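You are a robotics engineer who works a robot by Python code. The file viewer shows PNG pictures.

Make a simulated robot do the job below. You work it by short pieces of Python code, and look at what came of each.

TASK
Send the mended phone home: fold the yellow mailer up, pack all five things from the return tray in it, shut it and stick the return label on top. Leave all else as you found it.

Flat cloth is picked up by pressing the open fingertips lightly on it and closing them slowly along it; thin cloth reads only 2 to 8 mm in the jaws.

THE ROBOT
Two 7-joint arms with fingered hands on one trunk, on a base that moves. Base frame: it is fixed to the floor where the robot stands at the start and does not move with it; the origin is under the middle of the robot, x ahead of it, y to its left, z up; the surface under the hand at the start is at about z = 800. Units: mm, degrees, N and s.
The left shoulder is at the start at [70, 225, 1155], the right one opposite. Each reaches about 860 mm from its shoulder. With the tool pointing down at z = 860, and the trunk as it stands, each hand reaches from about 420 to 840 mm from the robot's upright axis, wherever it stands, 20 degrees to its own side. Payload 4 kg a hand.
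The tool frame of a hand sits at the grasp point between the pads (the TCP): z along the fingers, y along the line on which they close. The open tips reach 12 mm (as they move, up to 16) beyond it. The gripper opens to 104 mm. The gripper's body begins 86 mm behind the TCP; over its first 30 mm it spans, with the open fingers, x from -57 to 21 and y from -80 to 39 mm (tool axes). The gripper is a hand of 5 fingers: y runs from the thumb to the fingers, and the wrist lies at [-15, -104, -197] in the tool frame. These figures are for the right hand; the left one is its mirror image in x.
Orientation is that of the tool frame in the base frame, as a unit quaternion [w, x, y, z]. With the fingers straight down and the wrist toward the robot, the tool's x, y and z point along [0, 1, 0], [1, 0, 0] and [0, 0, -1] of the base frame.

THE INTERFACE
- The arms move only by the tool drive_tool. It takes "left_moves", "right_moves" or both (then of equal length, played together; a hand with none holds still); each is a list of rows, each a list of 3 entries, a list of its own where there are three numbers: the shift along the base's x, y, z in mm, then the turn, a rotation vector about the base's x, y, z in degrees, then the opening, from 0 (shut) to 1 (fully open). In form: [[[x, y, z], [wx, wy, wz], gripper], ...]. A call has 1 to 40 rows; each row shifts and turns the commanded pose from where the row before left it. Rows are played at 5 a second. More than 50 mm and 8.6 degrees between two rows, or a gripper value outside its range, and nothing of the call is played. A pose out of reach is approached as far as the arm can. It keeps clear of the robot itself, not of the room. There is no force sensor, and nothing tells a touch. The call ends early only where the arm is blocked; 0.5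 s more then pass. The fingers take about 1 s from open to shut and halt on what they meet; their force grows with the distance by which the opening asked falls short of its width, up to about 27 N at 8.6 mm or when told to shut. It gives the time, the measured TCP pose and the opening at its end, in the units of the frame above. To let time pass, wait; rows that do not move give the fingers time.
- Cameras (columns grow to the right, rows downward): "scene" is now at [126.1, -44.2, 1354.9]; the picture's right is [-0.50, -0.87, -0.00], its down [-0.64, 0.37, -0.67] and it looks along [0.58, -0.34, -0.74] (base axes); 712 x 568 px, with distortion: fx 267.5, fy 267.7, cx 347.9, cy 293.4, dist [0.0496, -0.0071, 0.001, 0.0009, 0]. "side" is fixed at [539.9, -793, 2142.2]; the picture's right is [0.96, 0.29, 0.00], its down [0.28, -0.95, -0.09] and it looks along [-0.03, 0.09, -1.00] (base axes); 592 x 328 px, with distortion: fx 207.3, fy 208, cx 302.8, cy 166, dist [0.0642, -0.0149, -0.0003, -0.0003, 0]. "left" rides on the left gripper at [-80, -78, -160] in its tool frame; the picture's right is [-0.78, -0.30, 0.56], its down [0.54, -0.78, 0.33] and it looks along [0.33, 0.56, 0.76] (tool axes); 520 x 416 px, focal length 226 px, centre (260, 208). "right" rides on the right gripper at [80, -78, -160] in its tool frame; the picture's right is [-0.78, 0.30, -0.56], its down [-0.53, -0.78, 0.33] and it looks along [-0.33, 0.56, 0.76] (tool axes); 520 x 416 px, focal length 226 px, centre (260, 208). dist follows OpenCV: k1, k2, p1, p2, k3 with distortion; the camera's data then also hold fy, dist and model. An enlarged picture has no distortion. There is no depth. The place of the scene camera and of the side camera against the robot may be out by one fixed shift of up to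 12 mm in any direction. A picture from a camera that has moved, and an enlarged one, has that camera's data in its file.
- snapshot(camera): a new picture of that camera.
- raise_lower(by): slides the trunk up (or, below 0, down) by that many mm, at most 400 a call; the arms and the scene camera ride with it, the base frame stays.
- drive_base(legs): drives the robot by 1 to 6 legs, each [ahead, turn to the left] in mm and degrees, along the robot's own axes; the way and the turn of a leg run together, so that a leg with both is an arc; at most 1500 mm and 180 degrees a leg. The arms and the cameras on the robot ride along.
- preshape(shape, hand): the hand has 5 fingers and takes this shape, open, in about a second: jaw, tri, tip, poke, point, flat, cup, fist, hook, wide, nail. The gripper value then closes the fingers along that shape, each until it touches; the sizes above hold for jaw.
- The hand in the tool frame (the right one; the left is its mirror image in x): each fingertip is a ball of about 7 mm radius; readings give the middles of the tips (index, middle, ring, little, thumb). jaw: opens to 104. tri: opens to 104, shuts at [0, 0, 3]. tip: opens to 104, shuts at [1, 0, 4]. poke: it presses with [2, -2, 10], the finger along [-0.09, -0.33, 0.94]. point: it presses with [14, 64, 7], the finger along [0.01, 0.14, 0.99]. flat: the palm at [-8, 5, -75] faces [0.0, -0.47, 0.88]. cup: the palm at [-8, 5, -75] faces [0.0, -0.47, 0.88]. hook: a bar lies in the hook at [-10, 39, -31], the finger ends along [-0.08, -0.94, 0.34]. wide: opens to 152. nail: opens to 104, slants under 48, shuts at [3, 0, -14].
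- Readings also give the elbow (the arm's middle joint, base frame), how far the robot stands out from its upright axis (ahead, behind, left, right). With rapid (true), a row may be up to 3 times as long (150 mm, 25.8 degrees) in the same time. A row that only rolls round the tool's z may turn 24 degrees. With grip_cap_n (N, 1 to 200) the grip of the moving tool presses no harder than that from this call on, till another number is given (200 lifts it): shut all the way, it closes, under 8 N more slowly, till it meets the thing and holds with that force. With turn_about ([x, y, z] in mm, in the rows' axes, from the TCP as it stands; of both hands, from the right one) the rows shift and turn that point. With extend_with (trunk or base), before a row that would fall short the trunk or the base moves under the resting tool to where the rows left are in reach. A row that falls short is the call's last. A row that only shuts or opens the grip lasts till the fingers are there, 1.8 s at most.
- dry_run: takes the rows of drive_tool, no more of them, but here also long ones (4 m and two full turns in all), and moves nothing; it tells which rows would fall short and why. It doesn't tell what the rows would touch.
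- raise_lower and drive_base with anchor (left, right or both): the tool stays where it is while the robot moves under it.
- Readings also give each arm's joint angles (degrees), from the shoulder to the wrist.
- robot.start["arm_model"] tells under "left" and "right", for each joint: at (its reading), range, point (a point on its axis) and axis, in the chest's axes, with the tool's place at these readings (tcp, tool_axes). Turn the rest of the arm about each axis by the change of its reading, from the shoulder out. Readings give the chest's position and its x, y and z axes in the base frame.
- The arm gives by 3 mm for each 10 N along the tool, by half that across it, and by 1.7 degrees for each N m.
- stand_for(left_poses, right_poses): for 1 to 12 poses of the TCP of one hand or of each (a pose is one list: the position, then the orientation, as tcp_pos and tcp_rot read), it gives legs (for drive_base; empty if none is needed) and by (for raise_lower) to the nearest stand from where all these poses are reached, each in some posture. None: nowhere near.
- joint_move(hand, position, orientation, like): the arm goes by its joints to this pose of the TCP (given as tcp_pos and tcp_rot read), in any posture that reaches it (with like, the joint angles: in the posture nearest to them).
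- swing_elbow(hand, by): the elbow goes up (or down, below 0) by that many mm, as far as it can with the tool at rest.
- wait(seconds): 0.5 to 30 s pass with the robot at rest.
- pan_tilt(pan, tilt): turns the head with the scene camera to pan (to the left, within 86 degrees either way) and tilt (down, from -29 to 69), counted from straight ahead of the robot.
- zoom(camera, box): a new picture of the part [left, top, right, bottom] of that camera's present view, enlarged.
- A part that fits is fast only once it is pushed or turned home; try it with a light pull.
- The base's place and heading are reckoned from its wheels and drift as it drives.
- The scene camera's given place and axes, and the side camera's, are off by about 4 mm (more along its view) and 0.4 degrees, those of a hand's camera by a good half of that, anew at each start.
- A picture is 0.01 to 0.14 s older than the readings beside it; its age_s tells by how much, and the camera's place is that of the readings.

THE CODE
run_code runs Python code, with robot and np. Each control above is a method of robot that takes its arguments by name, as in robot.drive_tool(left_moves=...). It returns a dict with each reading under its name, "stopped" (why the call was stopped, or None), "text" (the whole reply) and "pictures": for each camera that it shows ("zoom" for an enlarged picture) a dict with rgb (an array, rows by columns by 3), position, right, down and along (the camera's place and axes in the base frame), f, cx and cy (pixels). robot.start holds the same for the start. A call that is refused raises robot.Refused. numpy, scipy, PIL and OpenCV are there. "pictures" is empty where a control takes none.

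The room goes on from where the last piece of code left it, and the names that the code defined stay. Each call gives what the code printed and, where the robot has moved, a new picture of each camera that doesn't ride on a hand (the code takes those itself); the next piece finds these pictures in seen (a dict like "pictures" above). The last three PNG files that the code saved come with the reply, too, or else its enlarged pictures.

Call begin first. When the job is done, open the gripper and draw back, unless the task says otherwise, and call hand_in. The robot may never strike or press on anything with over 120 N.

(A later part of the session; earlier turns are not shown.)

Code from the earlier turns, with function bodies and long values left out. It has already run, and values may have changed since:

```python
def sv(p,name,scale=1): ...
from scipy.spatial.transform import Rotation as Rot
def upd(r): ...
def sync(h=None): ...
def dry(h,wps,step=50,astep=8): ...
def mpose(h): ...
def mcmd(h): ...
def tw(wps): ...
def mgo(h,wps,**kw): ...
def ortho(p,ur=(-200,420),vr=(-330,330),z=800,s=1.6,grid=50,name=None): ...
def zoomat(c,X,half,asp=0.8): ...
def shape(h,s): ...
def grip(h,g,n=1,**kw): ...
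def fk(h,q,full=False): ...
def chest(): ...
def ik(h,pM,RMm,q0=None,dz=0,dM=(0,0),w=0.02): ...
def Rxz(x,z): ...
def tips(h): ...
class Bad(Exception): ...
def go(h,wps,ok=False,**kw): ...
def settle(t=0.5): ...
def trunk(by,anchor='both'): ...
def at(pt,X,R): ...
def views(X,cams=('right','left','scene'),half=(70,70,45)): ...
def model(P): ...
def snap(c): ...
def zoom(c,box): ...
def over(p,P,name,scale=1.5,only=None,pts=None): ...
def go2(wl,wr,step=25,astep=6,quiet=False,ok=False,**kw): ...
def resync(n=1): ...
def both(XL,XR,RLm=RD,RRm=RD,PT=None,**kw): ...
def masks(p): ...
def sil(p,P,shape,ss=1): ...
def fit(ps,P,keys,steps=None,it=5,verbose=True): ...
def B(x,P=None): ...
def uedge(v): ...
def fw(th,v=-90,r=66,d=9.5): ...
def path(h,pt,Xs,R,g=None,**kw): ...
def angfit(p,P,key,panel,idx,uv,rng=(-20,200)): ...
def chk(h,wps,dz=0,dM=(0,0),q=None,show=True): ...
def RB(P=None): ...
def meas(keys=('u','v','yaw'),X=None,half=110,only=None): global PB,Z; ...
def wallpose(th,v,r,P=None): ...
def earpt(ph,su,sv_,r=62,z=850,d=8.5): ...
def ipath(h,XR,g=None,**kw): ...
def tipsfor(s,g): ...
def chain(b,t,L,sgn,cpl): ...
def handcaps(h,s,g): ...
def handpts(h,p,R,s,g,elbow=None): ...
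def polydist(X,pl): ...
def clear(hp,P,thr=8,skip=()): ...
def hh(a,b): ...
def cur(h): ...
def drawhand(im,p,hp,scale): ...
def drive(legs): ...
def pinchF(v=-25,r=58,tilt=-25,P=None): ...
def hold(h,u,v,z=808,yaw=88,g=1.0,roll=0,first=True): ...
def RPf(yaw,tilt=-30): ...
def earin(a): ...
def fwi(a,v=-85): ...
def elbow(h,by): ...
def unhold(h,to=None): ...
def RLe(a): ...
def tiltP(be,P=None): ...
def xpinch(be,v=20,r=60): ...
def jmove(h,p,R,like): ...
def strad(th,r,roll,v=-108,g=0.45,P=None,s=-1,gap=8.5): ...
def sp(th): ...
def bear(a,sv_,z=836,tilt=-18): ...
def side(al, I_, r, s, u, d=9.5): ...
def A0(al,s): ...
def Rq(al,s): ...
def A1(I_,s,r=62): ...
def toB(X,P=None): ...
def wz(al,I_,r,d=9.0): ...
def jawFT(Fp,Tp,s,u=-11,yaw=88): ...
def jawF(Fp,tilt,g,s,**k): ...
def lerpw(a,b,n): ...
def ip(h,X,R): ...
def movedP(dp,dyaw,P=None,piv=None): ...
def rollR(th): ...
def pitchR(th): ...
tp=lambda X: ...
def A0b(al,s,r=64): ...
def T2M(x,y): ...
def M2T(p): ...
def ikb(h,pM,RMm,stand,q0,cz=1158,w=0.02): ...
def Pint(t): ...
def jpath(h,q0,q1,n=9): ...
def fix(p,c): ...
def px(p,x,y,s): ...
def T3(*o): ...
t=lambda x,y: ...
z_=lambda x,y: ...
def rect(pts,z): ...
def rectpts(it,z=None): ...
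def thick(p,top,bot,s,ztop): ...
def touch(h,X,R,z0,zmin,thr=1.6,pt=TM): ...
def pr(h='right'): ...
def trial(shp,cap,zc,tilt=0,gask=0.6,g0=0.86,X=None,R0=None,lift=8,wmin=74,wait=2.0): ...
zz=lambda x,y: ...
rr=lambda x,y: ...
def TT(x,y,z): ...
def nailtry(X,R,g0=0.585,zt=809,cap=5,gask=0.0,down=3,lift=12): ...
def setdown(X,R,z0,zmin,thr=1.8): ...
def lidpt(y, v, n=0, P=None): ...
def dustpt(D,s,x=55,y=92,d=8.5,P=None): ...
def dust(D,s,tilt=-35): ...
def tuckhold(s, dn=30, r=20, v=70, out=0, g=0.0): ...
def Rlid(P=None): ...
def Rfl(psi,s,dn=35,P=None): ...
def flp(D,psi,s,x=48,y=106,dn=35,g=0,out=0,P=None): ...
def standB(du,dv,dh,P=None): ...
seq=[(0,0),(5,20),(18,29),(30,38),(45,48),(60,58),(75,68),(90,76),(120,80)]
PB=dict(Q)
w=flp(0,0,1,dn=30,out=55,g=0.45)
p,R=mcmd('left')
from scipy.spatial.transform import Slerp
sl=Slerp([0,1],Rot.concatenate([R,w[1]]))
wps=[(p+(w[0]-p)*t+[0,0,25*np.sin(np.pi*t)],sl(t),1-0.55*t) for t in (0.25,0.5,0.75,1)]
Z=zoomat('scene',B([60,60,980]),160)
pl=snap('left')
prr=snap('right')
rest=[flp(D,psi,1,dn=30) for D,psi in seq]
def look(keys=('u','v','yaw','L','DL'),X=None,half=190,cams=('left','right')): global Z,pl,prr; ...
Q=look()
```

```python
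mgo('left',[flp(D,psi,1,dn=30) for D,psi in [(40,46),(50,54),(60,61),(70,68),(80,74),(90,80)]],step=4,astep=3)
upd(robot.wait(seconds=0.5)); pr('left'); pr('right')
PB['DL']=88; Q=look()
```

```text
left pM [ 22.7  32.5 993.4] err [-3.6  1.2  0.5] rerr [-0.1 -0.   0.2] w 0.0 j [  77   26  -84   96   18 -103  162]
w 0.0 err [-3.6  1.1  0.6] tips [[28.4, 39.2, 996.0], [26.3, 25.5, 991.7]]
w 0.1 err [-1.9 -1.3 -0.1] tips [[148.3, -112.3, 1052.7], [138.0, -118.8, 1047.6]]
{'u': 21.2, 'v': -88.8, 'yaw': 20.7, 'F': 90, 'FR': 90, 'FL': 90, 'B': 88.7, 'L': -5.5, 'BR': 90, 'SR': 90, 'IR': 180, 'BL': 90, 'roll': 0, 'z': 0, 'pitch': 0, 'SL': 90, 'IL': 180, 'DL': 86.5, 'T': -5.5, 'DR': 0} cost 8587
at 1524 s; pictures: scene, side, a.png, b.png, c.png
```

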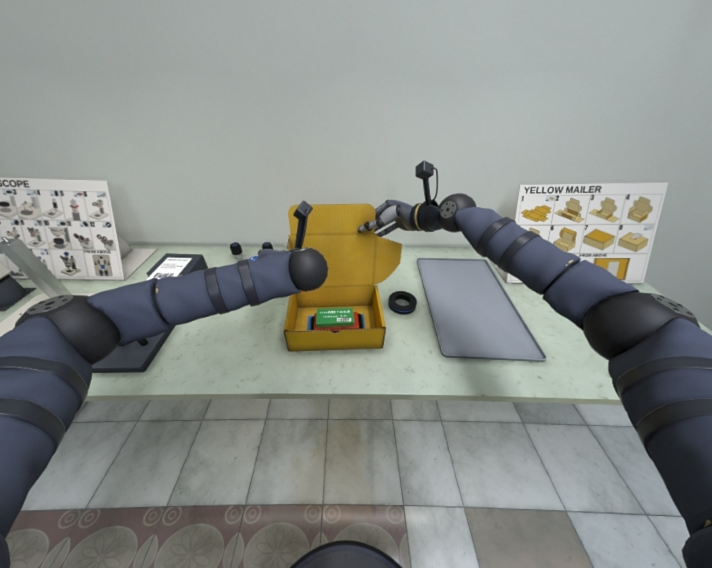

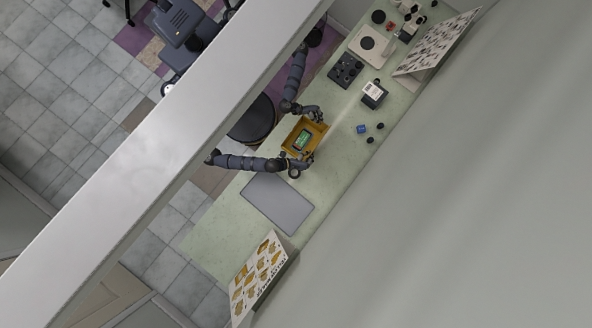

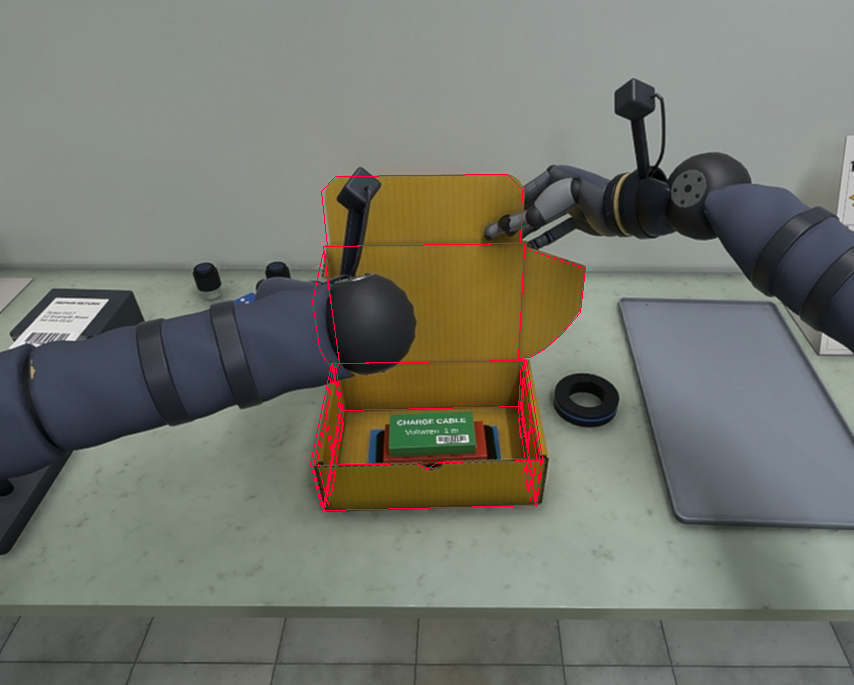

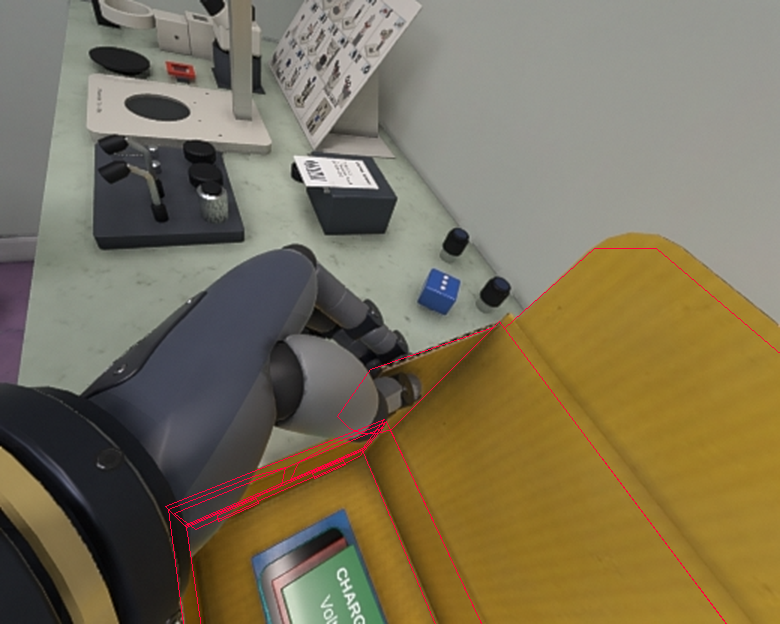

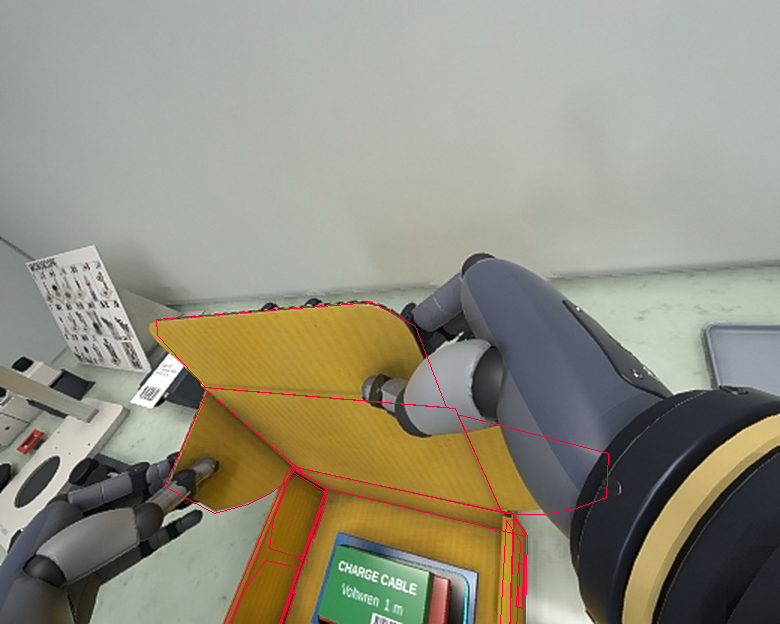

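```python
def idxtip(h,g):
    t=tipsfor('jaw',g)[0].copy()
    if h=='left': t[0]*=-1
    return t
def flq(D,psi,s,g,x=46,y=110,dn=30,d=8.2,P=None):
    R=Rfl(psi,s,dn,P); return at(idxtip('left' if s>0 else 'right',g),dustpt(D,s,x,y,d,P),R),R,g
print(flq(90,80,1,0)[0].round(1),mcmd('left')[0].round(1))
mgo('left',[flq(D,80,1,g) for D,g in [(91,0.05),(92,0.1),(93,0.16),(94,0.22),(95,0.28),(96,0.34),(98,0.4)]],step=2,astep=3)
pr('left')
mgo('left',[flq(D,80,1,0.4) for D in (104,110,116,122)],step=3,astep=3)
upd(robot.wait(seconds=0.5)); pr('left'); pr('right')
PB['DL']=118; Q=look()
```

```text
[ 22.9  32.1 991.9] [ 26.4  31.3 992.9]
left pM [ 28.3   6.3 990.7] err [-0.4  0.8 -1.4] rerr [-0.3 -0.   0.1] w 42.9 j [  77   22  -83   95   18 -105  163]
w 42.9 err [-0.4  0.8 -1.4] tips [[28.9, 37.2, 992.1], [35.4, -21.2, 989.5]]
left pM [ 37.9 -10.  990.3] err [-0.7  1.3 -1.5] rerr [-0.2  0.   0.2] w 41.5 j [  77   19  -83   92   17 -106  163]
w 41.6 err [-0.8  1.6 -1.3] tips [[39.3, 17.7, 991.5], [45.0, -37.2, 989.3]]
w 0.1 err [-1.5 -1.3 -0.4] tips [[148.6, -112.3, 1052.4], [138.4, -118.8, 1047.3]]
{'u': 22.5, 'v': -89.5, 'yaw': 21.2, 'F': 90, 'FR': 90, 'FL': 90, 'B': 88.7, 'L': -5.5, 'BR': 90, 'SR': 90, 'IR': 180, 'BL': 90, 'roll': 0, 'z': 0, 'pitch': 0, 'SL': 90, 'IL': 180, 'DL': 121.0, 'T': -5.5, 'DR': 0} cost 9730
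at 1530 s; pictures: scene, side, a.png, b.png, c.png
```

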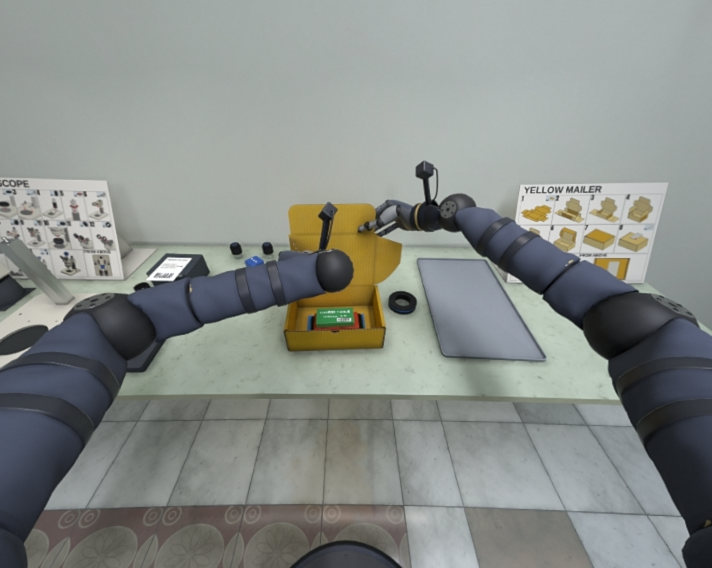

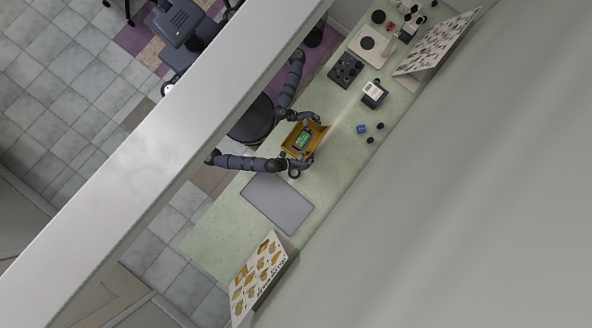

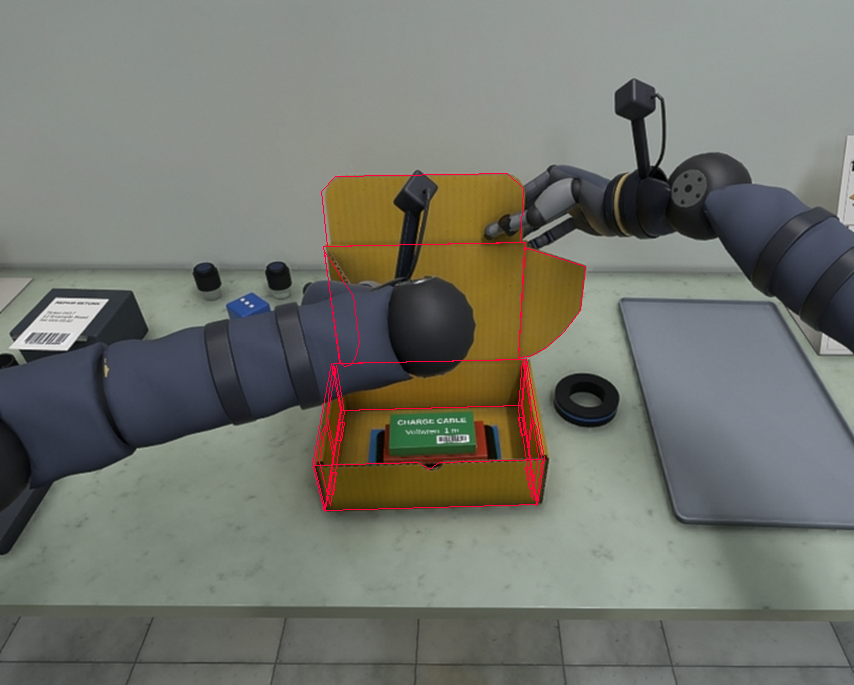

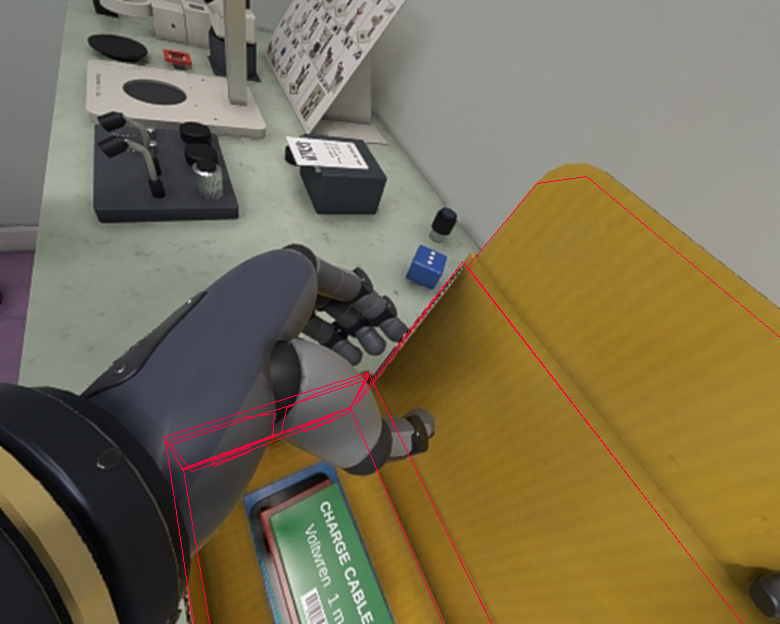

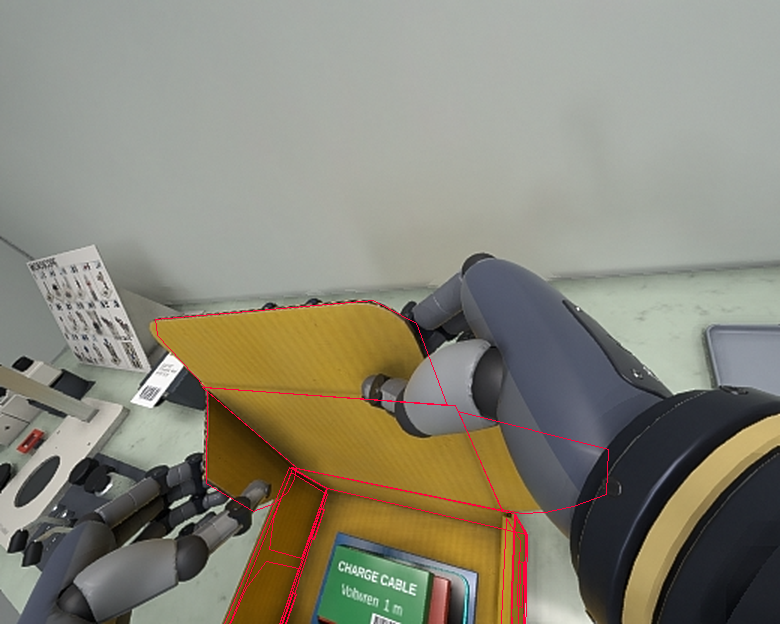

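```python
upd(robot.wait(seconds=25))
mgo('left',[flq(D,80,1,0.4) for D in (112,102,92,82)],step=3,astep=3)
upd(robot.wait(seconds=3)); pr('left')
PB['DL']=95; Q=look(('u','v','yaw','DL'))
```

```text
left pM [ 25.7  19.  991.1] err [-0.7  0.9 -0.8] rerr [-0.1  0.1  0.2] w 41.6 j [  77   24  -83   96   18 -104  162]
w 41.6 err [-0.4  0.6 -0.9] tips [[26.9, 47.8, 992.1], [33.1, -8.7, 989.7]]
{'u': 21.5, 'v': -87.8, 'yaw': 20.7, 'F': 90, 'FR': 90, 'FL': 90, 'B': 88.7, 'L': -5.5, 'BR': 90, 'SR': 90, 'IR': 180, 'BL': 90, 'roll': 0, 'z': 0, 'pitch': 0, 'SL': 90, 'IL': 180, 'DL': 94.5, 'T': -5.5, 'DR': 0} cost 10844
at 1561 s; pictures: scene, side, a.png, b.png, c.png
```

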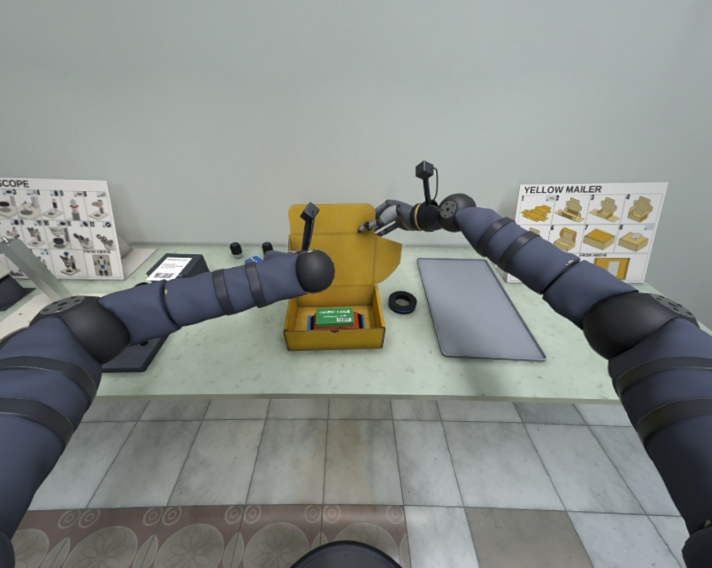

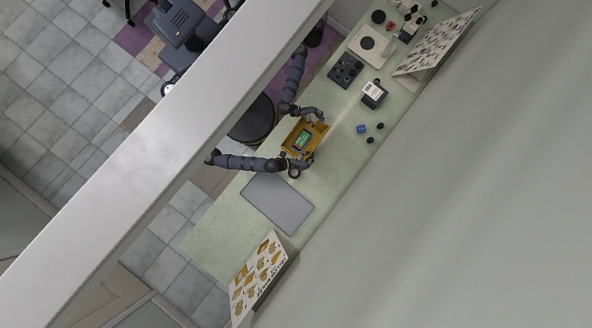

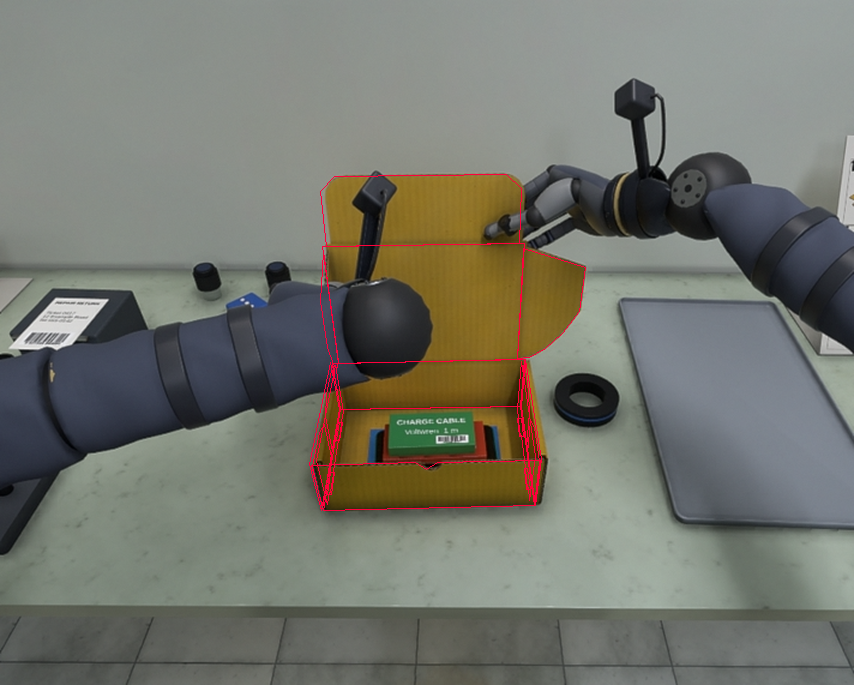

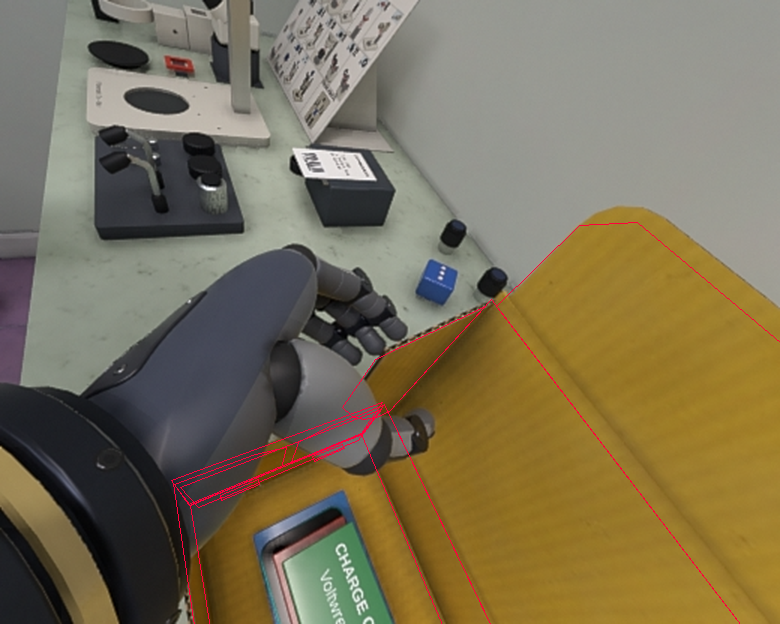

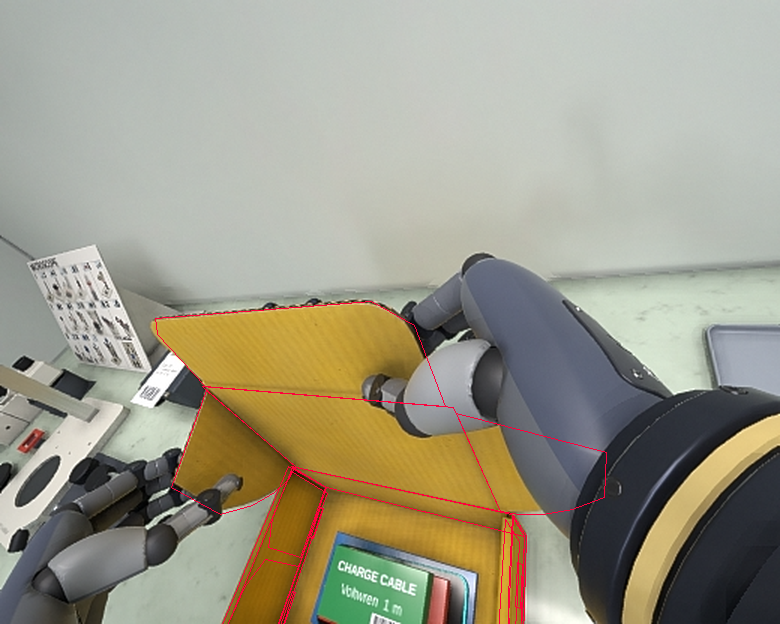

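```python
PB.update(u=23,v=-87.8,yaw=20.7,DL=94.5)
p,R=mcmd('left')
a=(p-R.apply([0,0,55]),R,0.4)
b=tuckhold(1,out=70,g=0.4)
mid=lerpw(a,b,4)
mid=[(w[0]+RB().apply([-25,35,15])*np.sin(np.pi*(i+1)/4),w[1],w[2]) for i,w in enumerate(mid)]
wps=[a]+mid+[tuckhold(1,g=0.4)]
chk('left',wps)
for w in wps: print(clear(handpts('left',w[0],w[1],'jaw',0.4),PB,10))
dry('left',tw(wps))
```

```text
left [ -17.   11. 1025.] [  80   27  -83  107   22 -112  164] 0.0 elbow [-338.  134. 1110.] wrist [-162. -121. 1133.]
left [ -20.   42. 1050.] [ 81  45 -80 115  25 -87 150] 0.0 elbow [-415.  197. 1124.] wrist [-205.  -30. 1154.]
left [  -8.   64. 1070.] [ 82  56 -78 111  36 -57 131] 0.0 elbow [-472.  223. 1134.] wrist [-209.   61. 1168.]
left [  24.   72. 1081.] [ 82  55 -76  94  68 -35  90] 0.0 elbow [-466.  220. 1134.] wrist [-168.  139. 1173.]
left [  72.   70. 1085.] [ 74  38 -54  63 103 -49  32] 0.0 elbow [-389.  175. 1093.] wrist [ -89.  200. 1171.]
left [  93.   14. 1050.] [ 71  33 -58  66  98 -42  37] 0.0 elbow [-372.  157. 1077.] wrist [ -68.  143. 1136.]
[]
[]
[]
[]
[]
[]
every row is in reach
left fingertips at the last pose, as now bent (base frame): [[604.0, -492.0, 1053.0], [607.0, -484.0, 1038.0], [610.0, -474.0, 1025.0], [619.0, -456.0, 1018.0], [552.0, -470.0, 1048.0]]
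at 1561 s; pictures: scene, side
```

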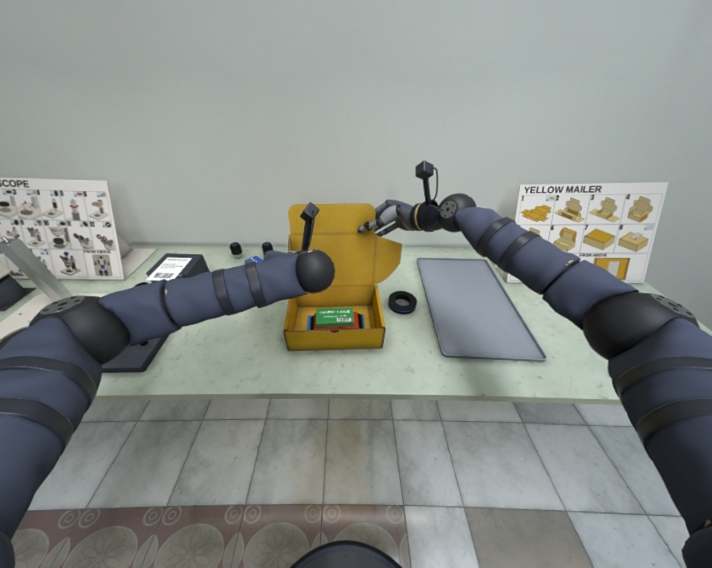

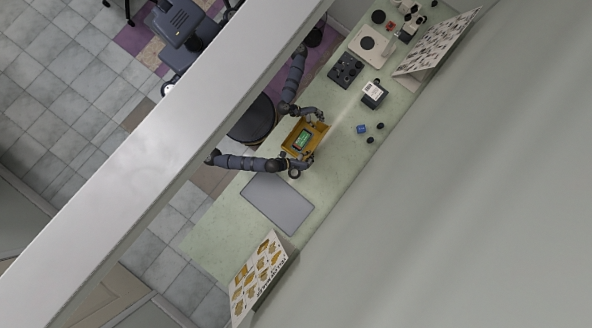

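```python
mgo('left',wps[:-1],step=15,astep=6)
w=tuckhold(1,g=0.4); mgo('left',[(w[0]+RB().apply([2.5,0,0]),w[1],0.4)],step=12)
grip('left',0,2,grip_cap_n=27); pr('left')
grip('right',0.45,4)
p,R=mcmd('right')
w1=(p-R.apply([0,0,75]),R,0.45); w2=flp(0,0,-1,dn=30,out=85,g=0.45); w3=flp(0,0,-1,dn=30,out=50,g=0.45)
for w in (w1,w2,w3): print(clear(handpts('right',w[0],w[1],'jaw',0.45),PB,10))
mgo('right',[w1,w2,w3],step=15)
upd(robot.wait(seconds=0.5)); sync('right')
Q=look(('u','v','yaw','L','T','DL','DR'))
```

```text
left pM [  71.2   69.7 1083.6] err [-0.5 -0.6 -1.7] rerr [-0.1  0.1 -0. ] w 41.6 j [ 78  40 -64  63 111 -45  30]
left pM [  95.4   15.1 1048.3] err [-0.1  0.7 -2. ] rerr [-0.   0.1  0.1] w 41.6 j [ 76  35 -66  65 105 -38  36]
w 0.1 err [ 0.1  0.5 -2.1] tips [[102.8, 11.0, 1051.4], [89.1, 9.5, 1047.8]]
[]
[]
[]
right pM [ 184.8 -244.  1012.3] err [-0.8  0.3  1.4] rerr [-0.1  0.  -0.1] w 46.1 j [ 73  34 -60  52 113 -52  21]
{'u': 24.5, 'v': -87.5, 'yaw': 20.8, 'F': 90, 'FR': 90, 'FL': 90, 'B': 88.7, 'L': -5.5, 'BR': 90, 'SR': 90, 'IR': 180, 'BL': 90, 'roll': 0, 'z': 0, 'pitch': 0, 'SL': 90, 'IL': 180, 'DL': 96.0, 'T': -6.5, 'DR': -1.0} cost 6061
at 1576 s; pictures: scene, side, a.png, b.png, c.png
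```

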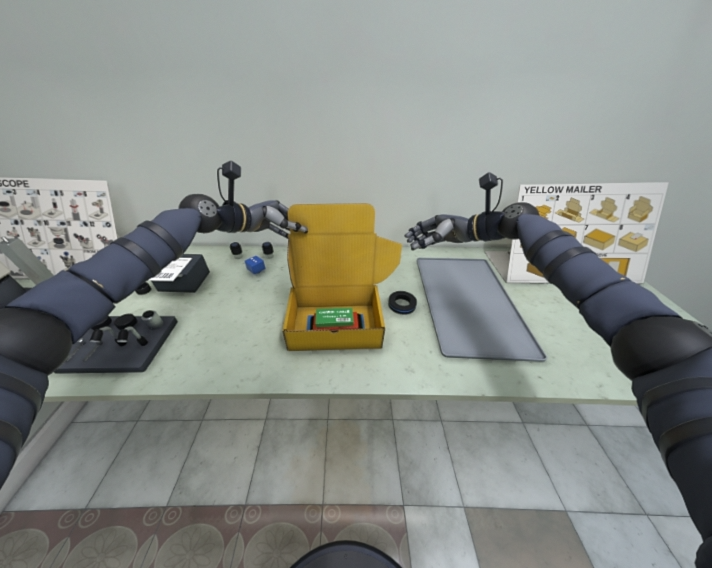

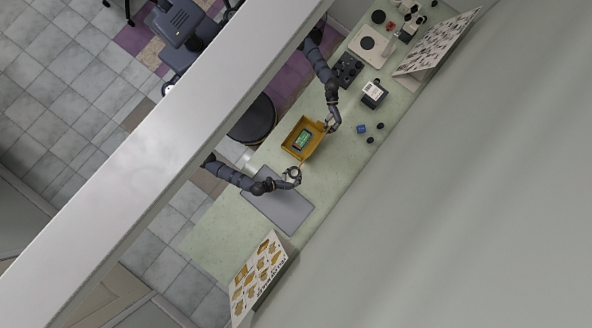

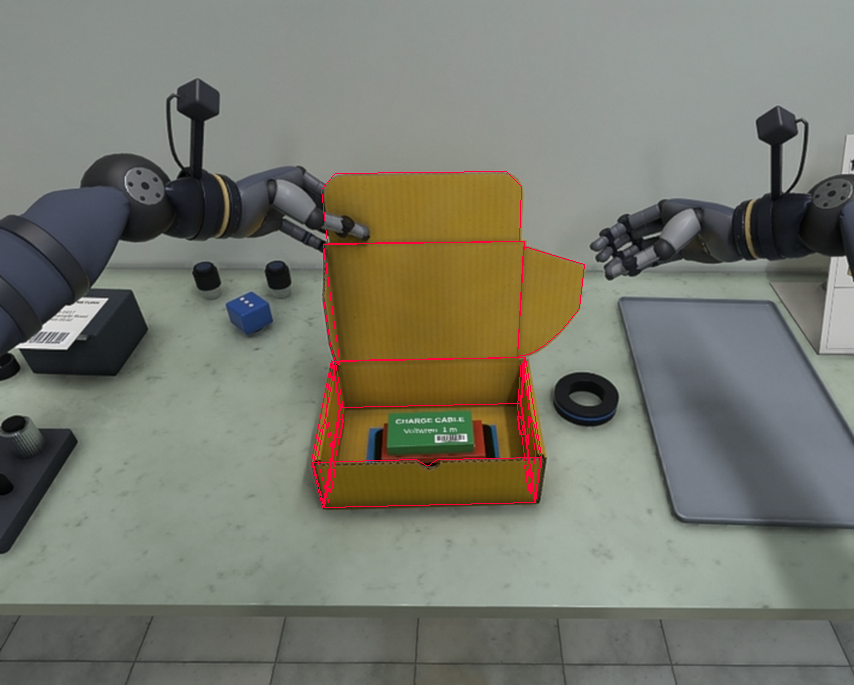

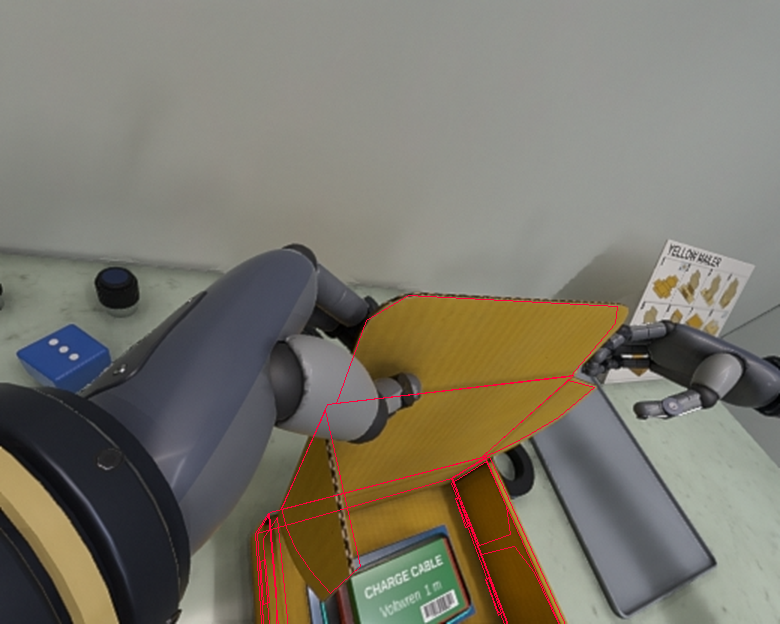

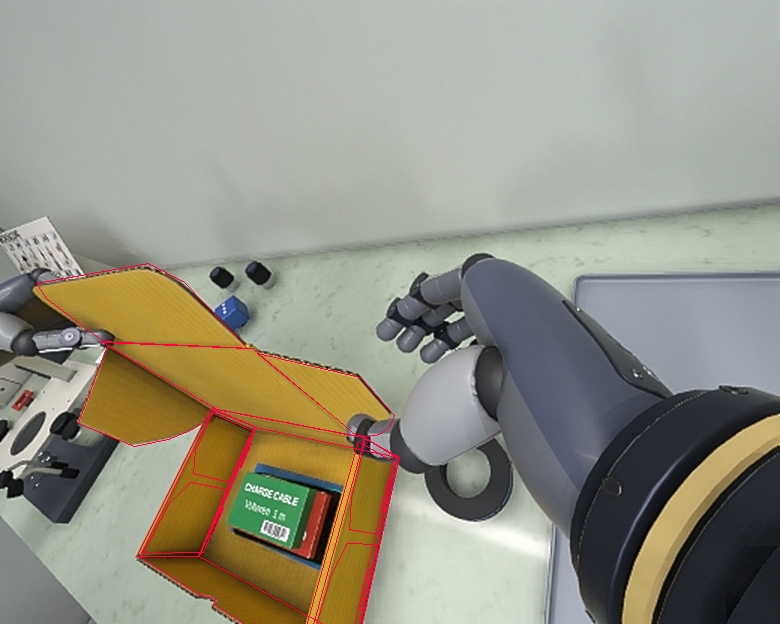

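```python
PB=dict(Q); PB['DR']=0
full=[flp(D,psi,-1,dn=30) for D,psi in [(0,0),(4,12),(10,22),(20,31),(30,39),(40,46),(50,54),(60,61),(70,68),(80,74),(90,80)]]
dry('right',tw(full+[flq(122,80,-1,0.4)]))
mgo('right',[flp(0,0,-1,dn=30,g=0.45)],step=10)
grip('right',0,2,grip_cap_n=27); pr('right')
mgo('right',full[1:5],step=3,astep=3)
upd(robot.wait(seconds=0.5)); pr('left'); pr('right')
PB['DR']=28; Q=look(('u','v','yaw','DR'))
```

```text
every row is in reach
right fingertips at the last pose, as now bent (base frame): [[480.0, -617.0, 993.0], [470.0, -616.0, 979.0], [458.0, -614.0, 969.0], [438.0, -612.0, 963.0], [486.0, -555.0, 990.0]]
right pM [ 168.  -202.7  983.1] err [-1.2  1.7 -2.9] rerr [-0.2  0.1 -0.1] w 46.1 j [ 71  32 -61  55 110 -47  26]
w 0.0 err [-1.3  1.5 -3.3] tips [[168.8, -196.1, 986.3], [159.6, -204.3, 983.0]]
right pM [ 143.5 -205.6  987.3] err [ 1.1  1.3 -1.8] rerr [-0.2 -0.4  0.3] w 0.0 j [ 72  41 -74  94  32 -51 126]
w 0.1 err [ 0.4  0.9 -2. ] tips [[103.0, 11.7, 1051.5], [88.3, 11.4, 1047.2]]
w 0.0 err [ 1.1  1.3 -1.7] tips [[148.4, -200.5, 990.7], [135.6, -200.6, 985.2]]
{'u': 23.0, 'v': -87.8, 'yaw': 20.4, 'F': 90, 'FR': 90, 'FL': 90, 'B': 88.7, 'L': -5.5, 'BR': 90, 'SR': 90, 'IR': 180, 'BL': 90, 'roll': 0, 'z': 0, 'pitch': 0, 'SL': 90, 'IL': 180, 'DL': 96.0, 'T': -6.5, 'DR': 30.0} cost 6607
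at 1583 s; pictures: scene, side, a.png, b.png, c.png
```

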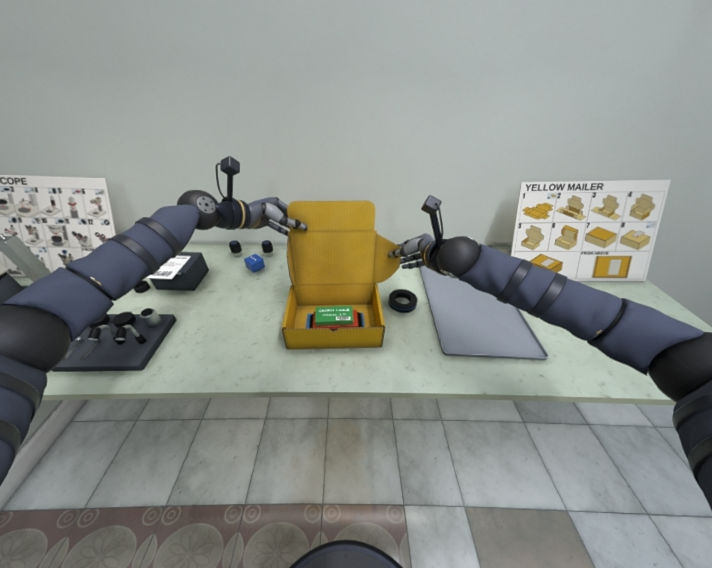

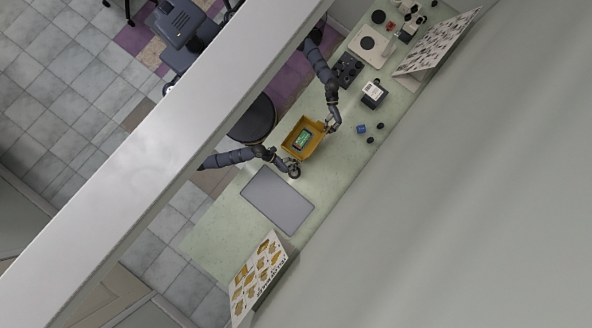

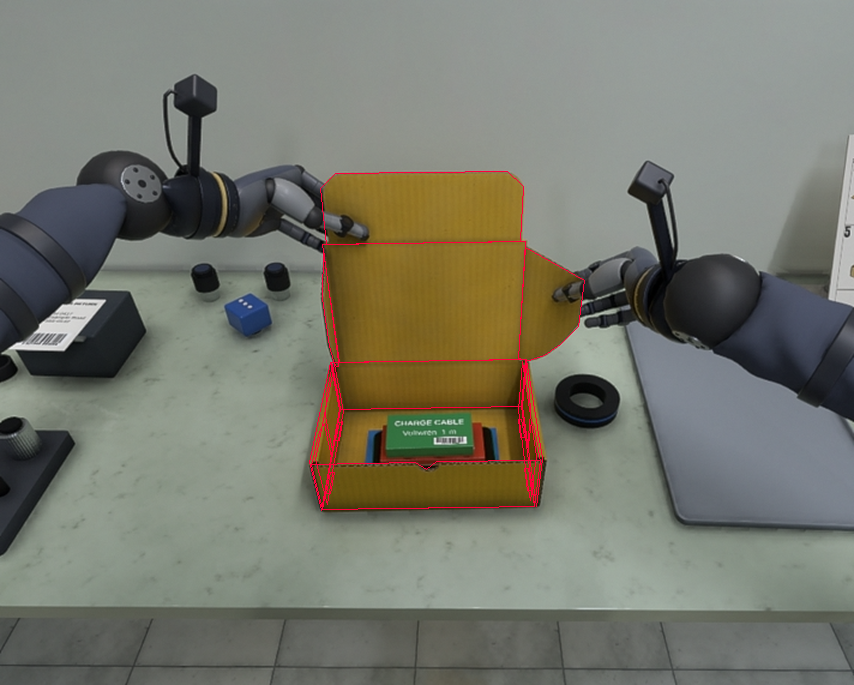

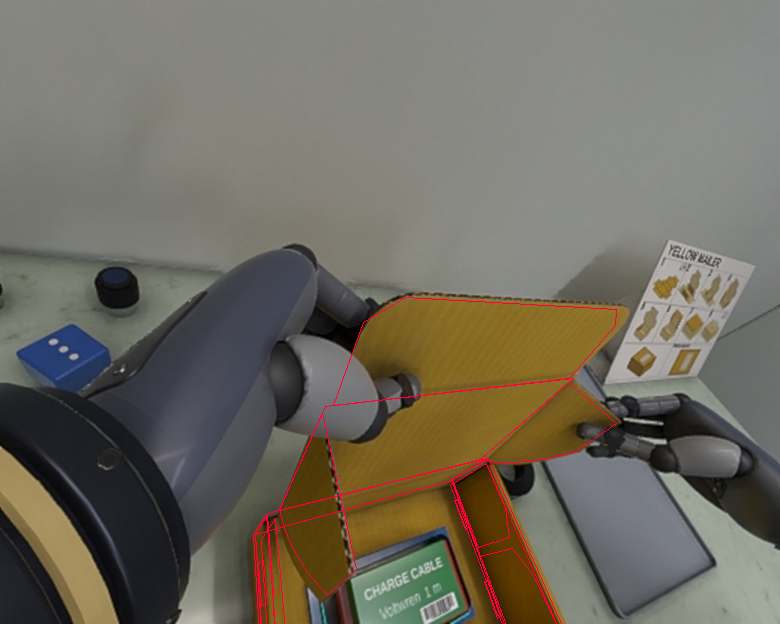

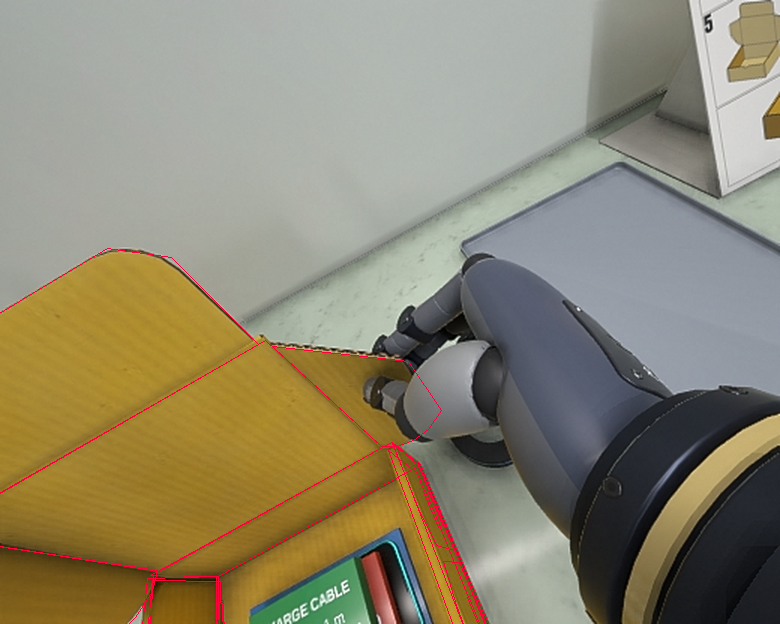

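```python
mgo('right',full[5:],step=4,astep=3); pr('right')
mgo('right',[flq(D,80,-1,g) for D,g in [(91,0.05),(92,0.1),(93,0.16),(94,0.22),(95,0.28),(96,0.34),(98,0.4)]],step=2,astep=3)
mgo('right',[flq(D,80,-1,0.4) for D in (104,110,116,122)],step=3,astep=3)
upd(robot.wait(seconds=0.5)); pr('left'); pr('right')
PB['DR']=119; Q=look(('u','v','yaw','DR'))
```

```text
right pM [ 104.9 -175.6  991.3] err [ 1.3 -0.6 -0.8] rerr [-0.2 -0.4  0. ] w 0.0 j [  73   16  -77   90   11 -104  156]
w 0.0 err [ 1.3 -0.6 -0.8] tips [[112.9, -175.2, 993.0], [102.3, -166.0, 989.6]]
right pM [  90.5 -154.8  991. ] err [ 1.8 -1.1 -1.1] rerr [-0.2 -0.2  0.1] w 42.6 j [  73   12  -78   88   12 -106  157]
right pM [  86.3 -134.1  989. ] err [ 1.2  0.6 -2.8] rerr [-0.3 -0.2 -0.1] w 42.0 j [  74    9  -78   85   11 -106  157]
w 0.1 err [-0.5  1.5 -0.5] tips [[101.1, 11.2, 1052.8], [87.4, 12.0, 1048.7]]
w 42.0 err [ 1.2  0.6 -2.7] tips [[106.4, -154.7, 991.0], [73.7, -107.8, 987.3]]
{'u': 19.8, 'v': -86.5, 'yaw': 20.0, 'F': 90, 'FR': 90, 'FL': 90, 'B': 88.7, 'L': -5.5, 'BR': 90, 'SR': 90, 'IR': 180, 'BL': 90, 'roll': 0, 'z': 0, 'pitch': 0, 'SL': 90, 'IL': 180, 'DL': 96.0, 'T': -6.5, 'DR': 122.0} cost 10006
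at 1593 s; pictures: scene, side, a.png, b.png, c.png
```

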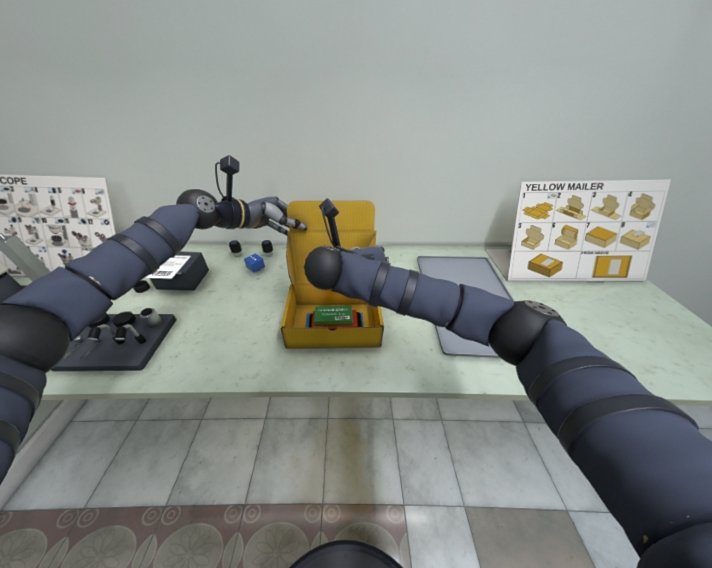

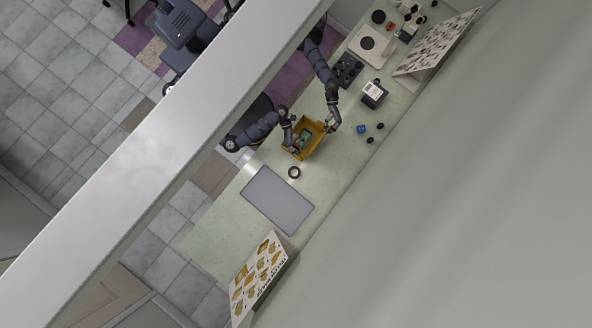

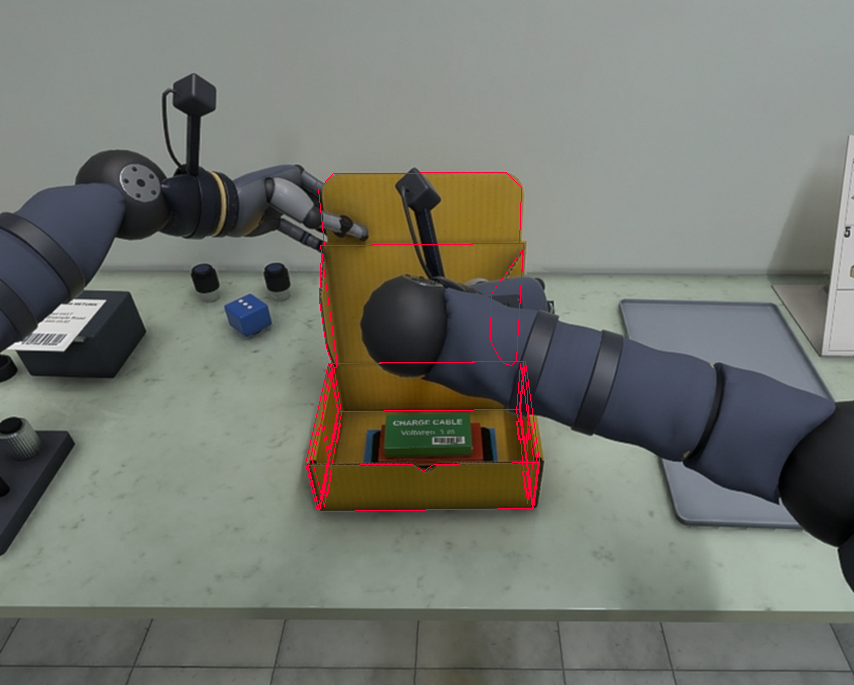

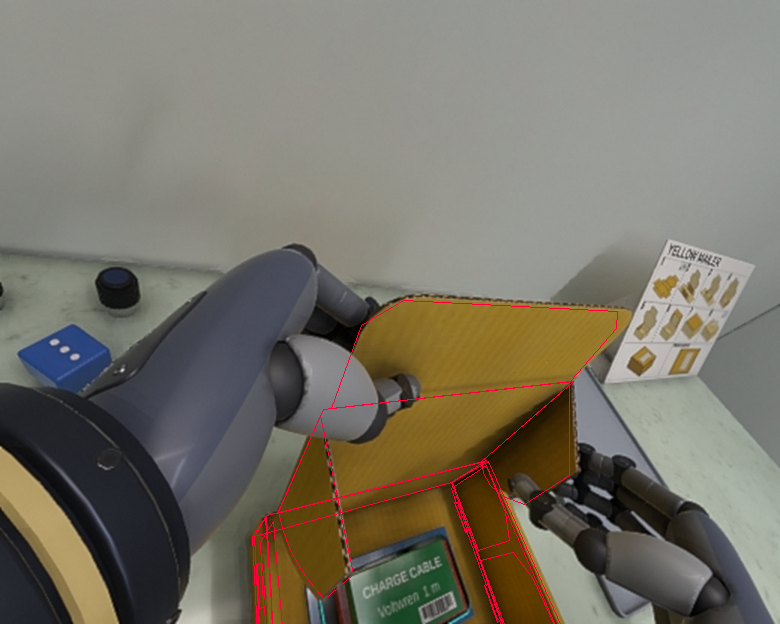

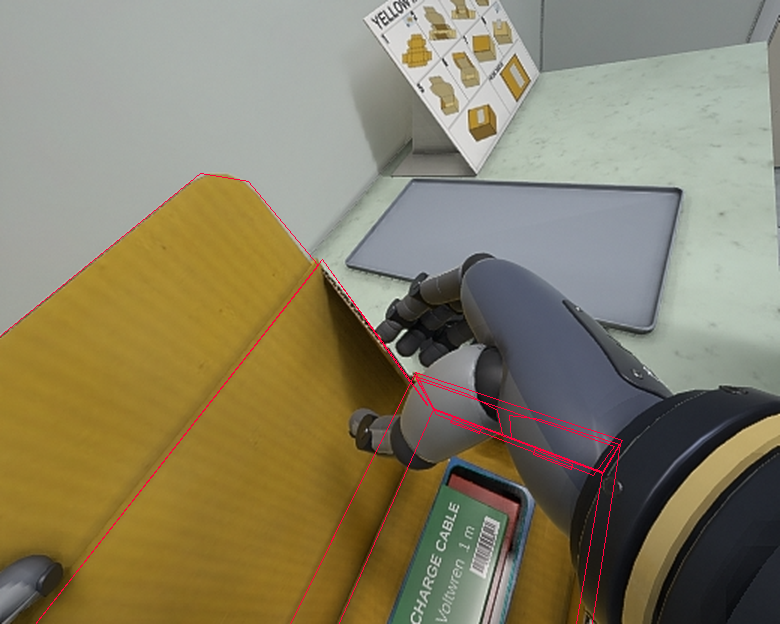

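```python
upd(robot.wait(seconds=25))
mgo('right',[flq(D,80,-1,0.4) for D in (112,102,92,82)],step=3,astep=3)
PB['DR']=95
p,R=mcmd('right')
a=(p-R.apply([0,0,55]),R,0.4)
b=tuckhold(-1,out=100,g=0.4)
mid=lerpw(a,b,4)
mid=[(w[0]+RB().apply([-25,-35,15])*np.sin(np.pi*(i+1)/4),w[1],w[2]) for i,w in enumerate(mid)]
for w in [a]+mid: print(clear(handpts('right',w[0],w[1],'jaw',0.4),PB,10))
mgo('right',[a]+mid[:2],step=15)
upd(robot.wait(seconds=0.5))
Q=look(('u','v','yaw','DL','DR'))
zc=zoom('scene',[515,180,675,290]); sv(zc,'c.png',1.5)
```

```text
right pM [  95.3 -163.9  989.3] err [-0.1  1.1 -2.6] rerr [-0.2 -0.2  0.1] w 41.5 j [  73   14  -77   89   11 -105  156]
[]
[]
[]
[]
[]
right pM [ 106.2 -234.1 1075.9] err [ 0.8  0.5 -1.6] rerr [-0.1  0.  -0.3] w 41.5 j [ 74  46 -65 108  35 -63 124]
{'u': 20.5, 'v': -87.3, 'yaw': 19.5, 'F': 90, 'FR': 90, 'FL': 90, 'B': 88.7, 'L': -5.5, 'BR': 90, 'SR': 90, 'IR': 180, 'BL': 90, 'roll': 0, 'z': 0, 'pitch': 0, 'SL': 90, 'IL': 180, 'DL': 97.0, 'T': -6.5, 'DR': 95} cost 8955
at 1624 s; pictures: scene, side, a.png, b.png, c.png
```

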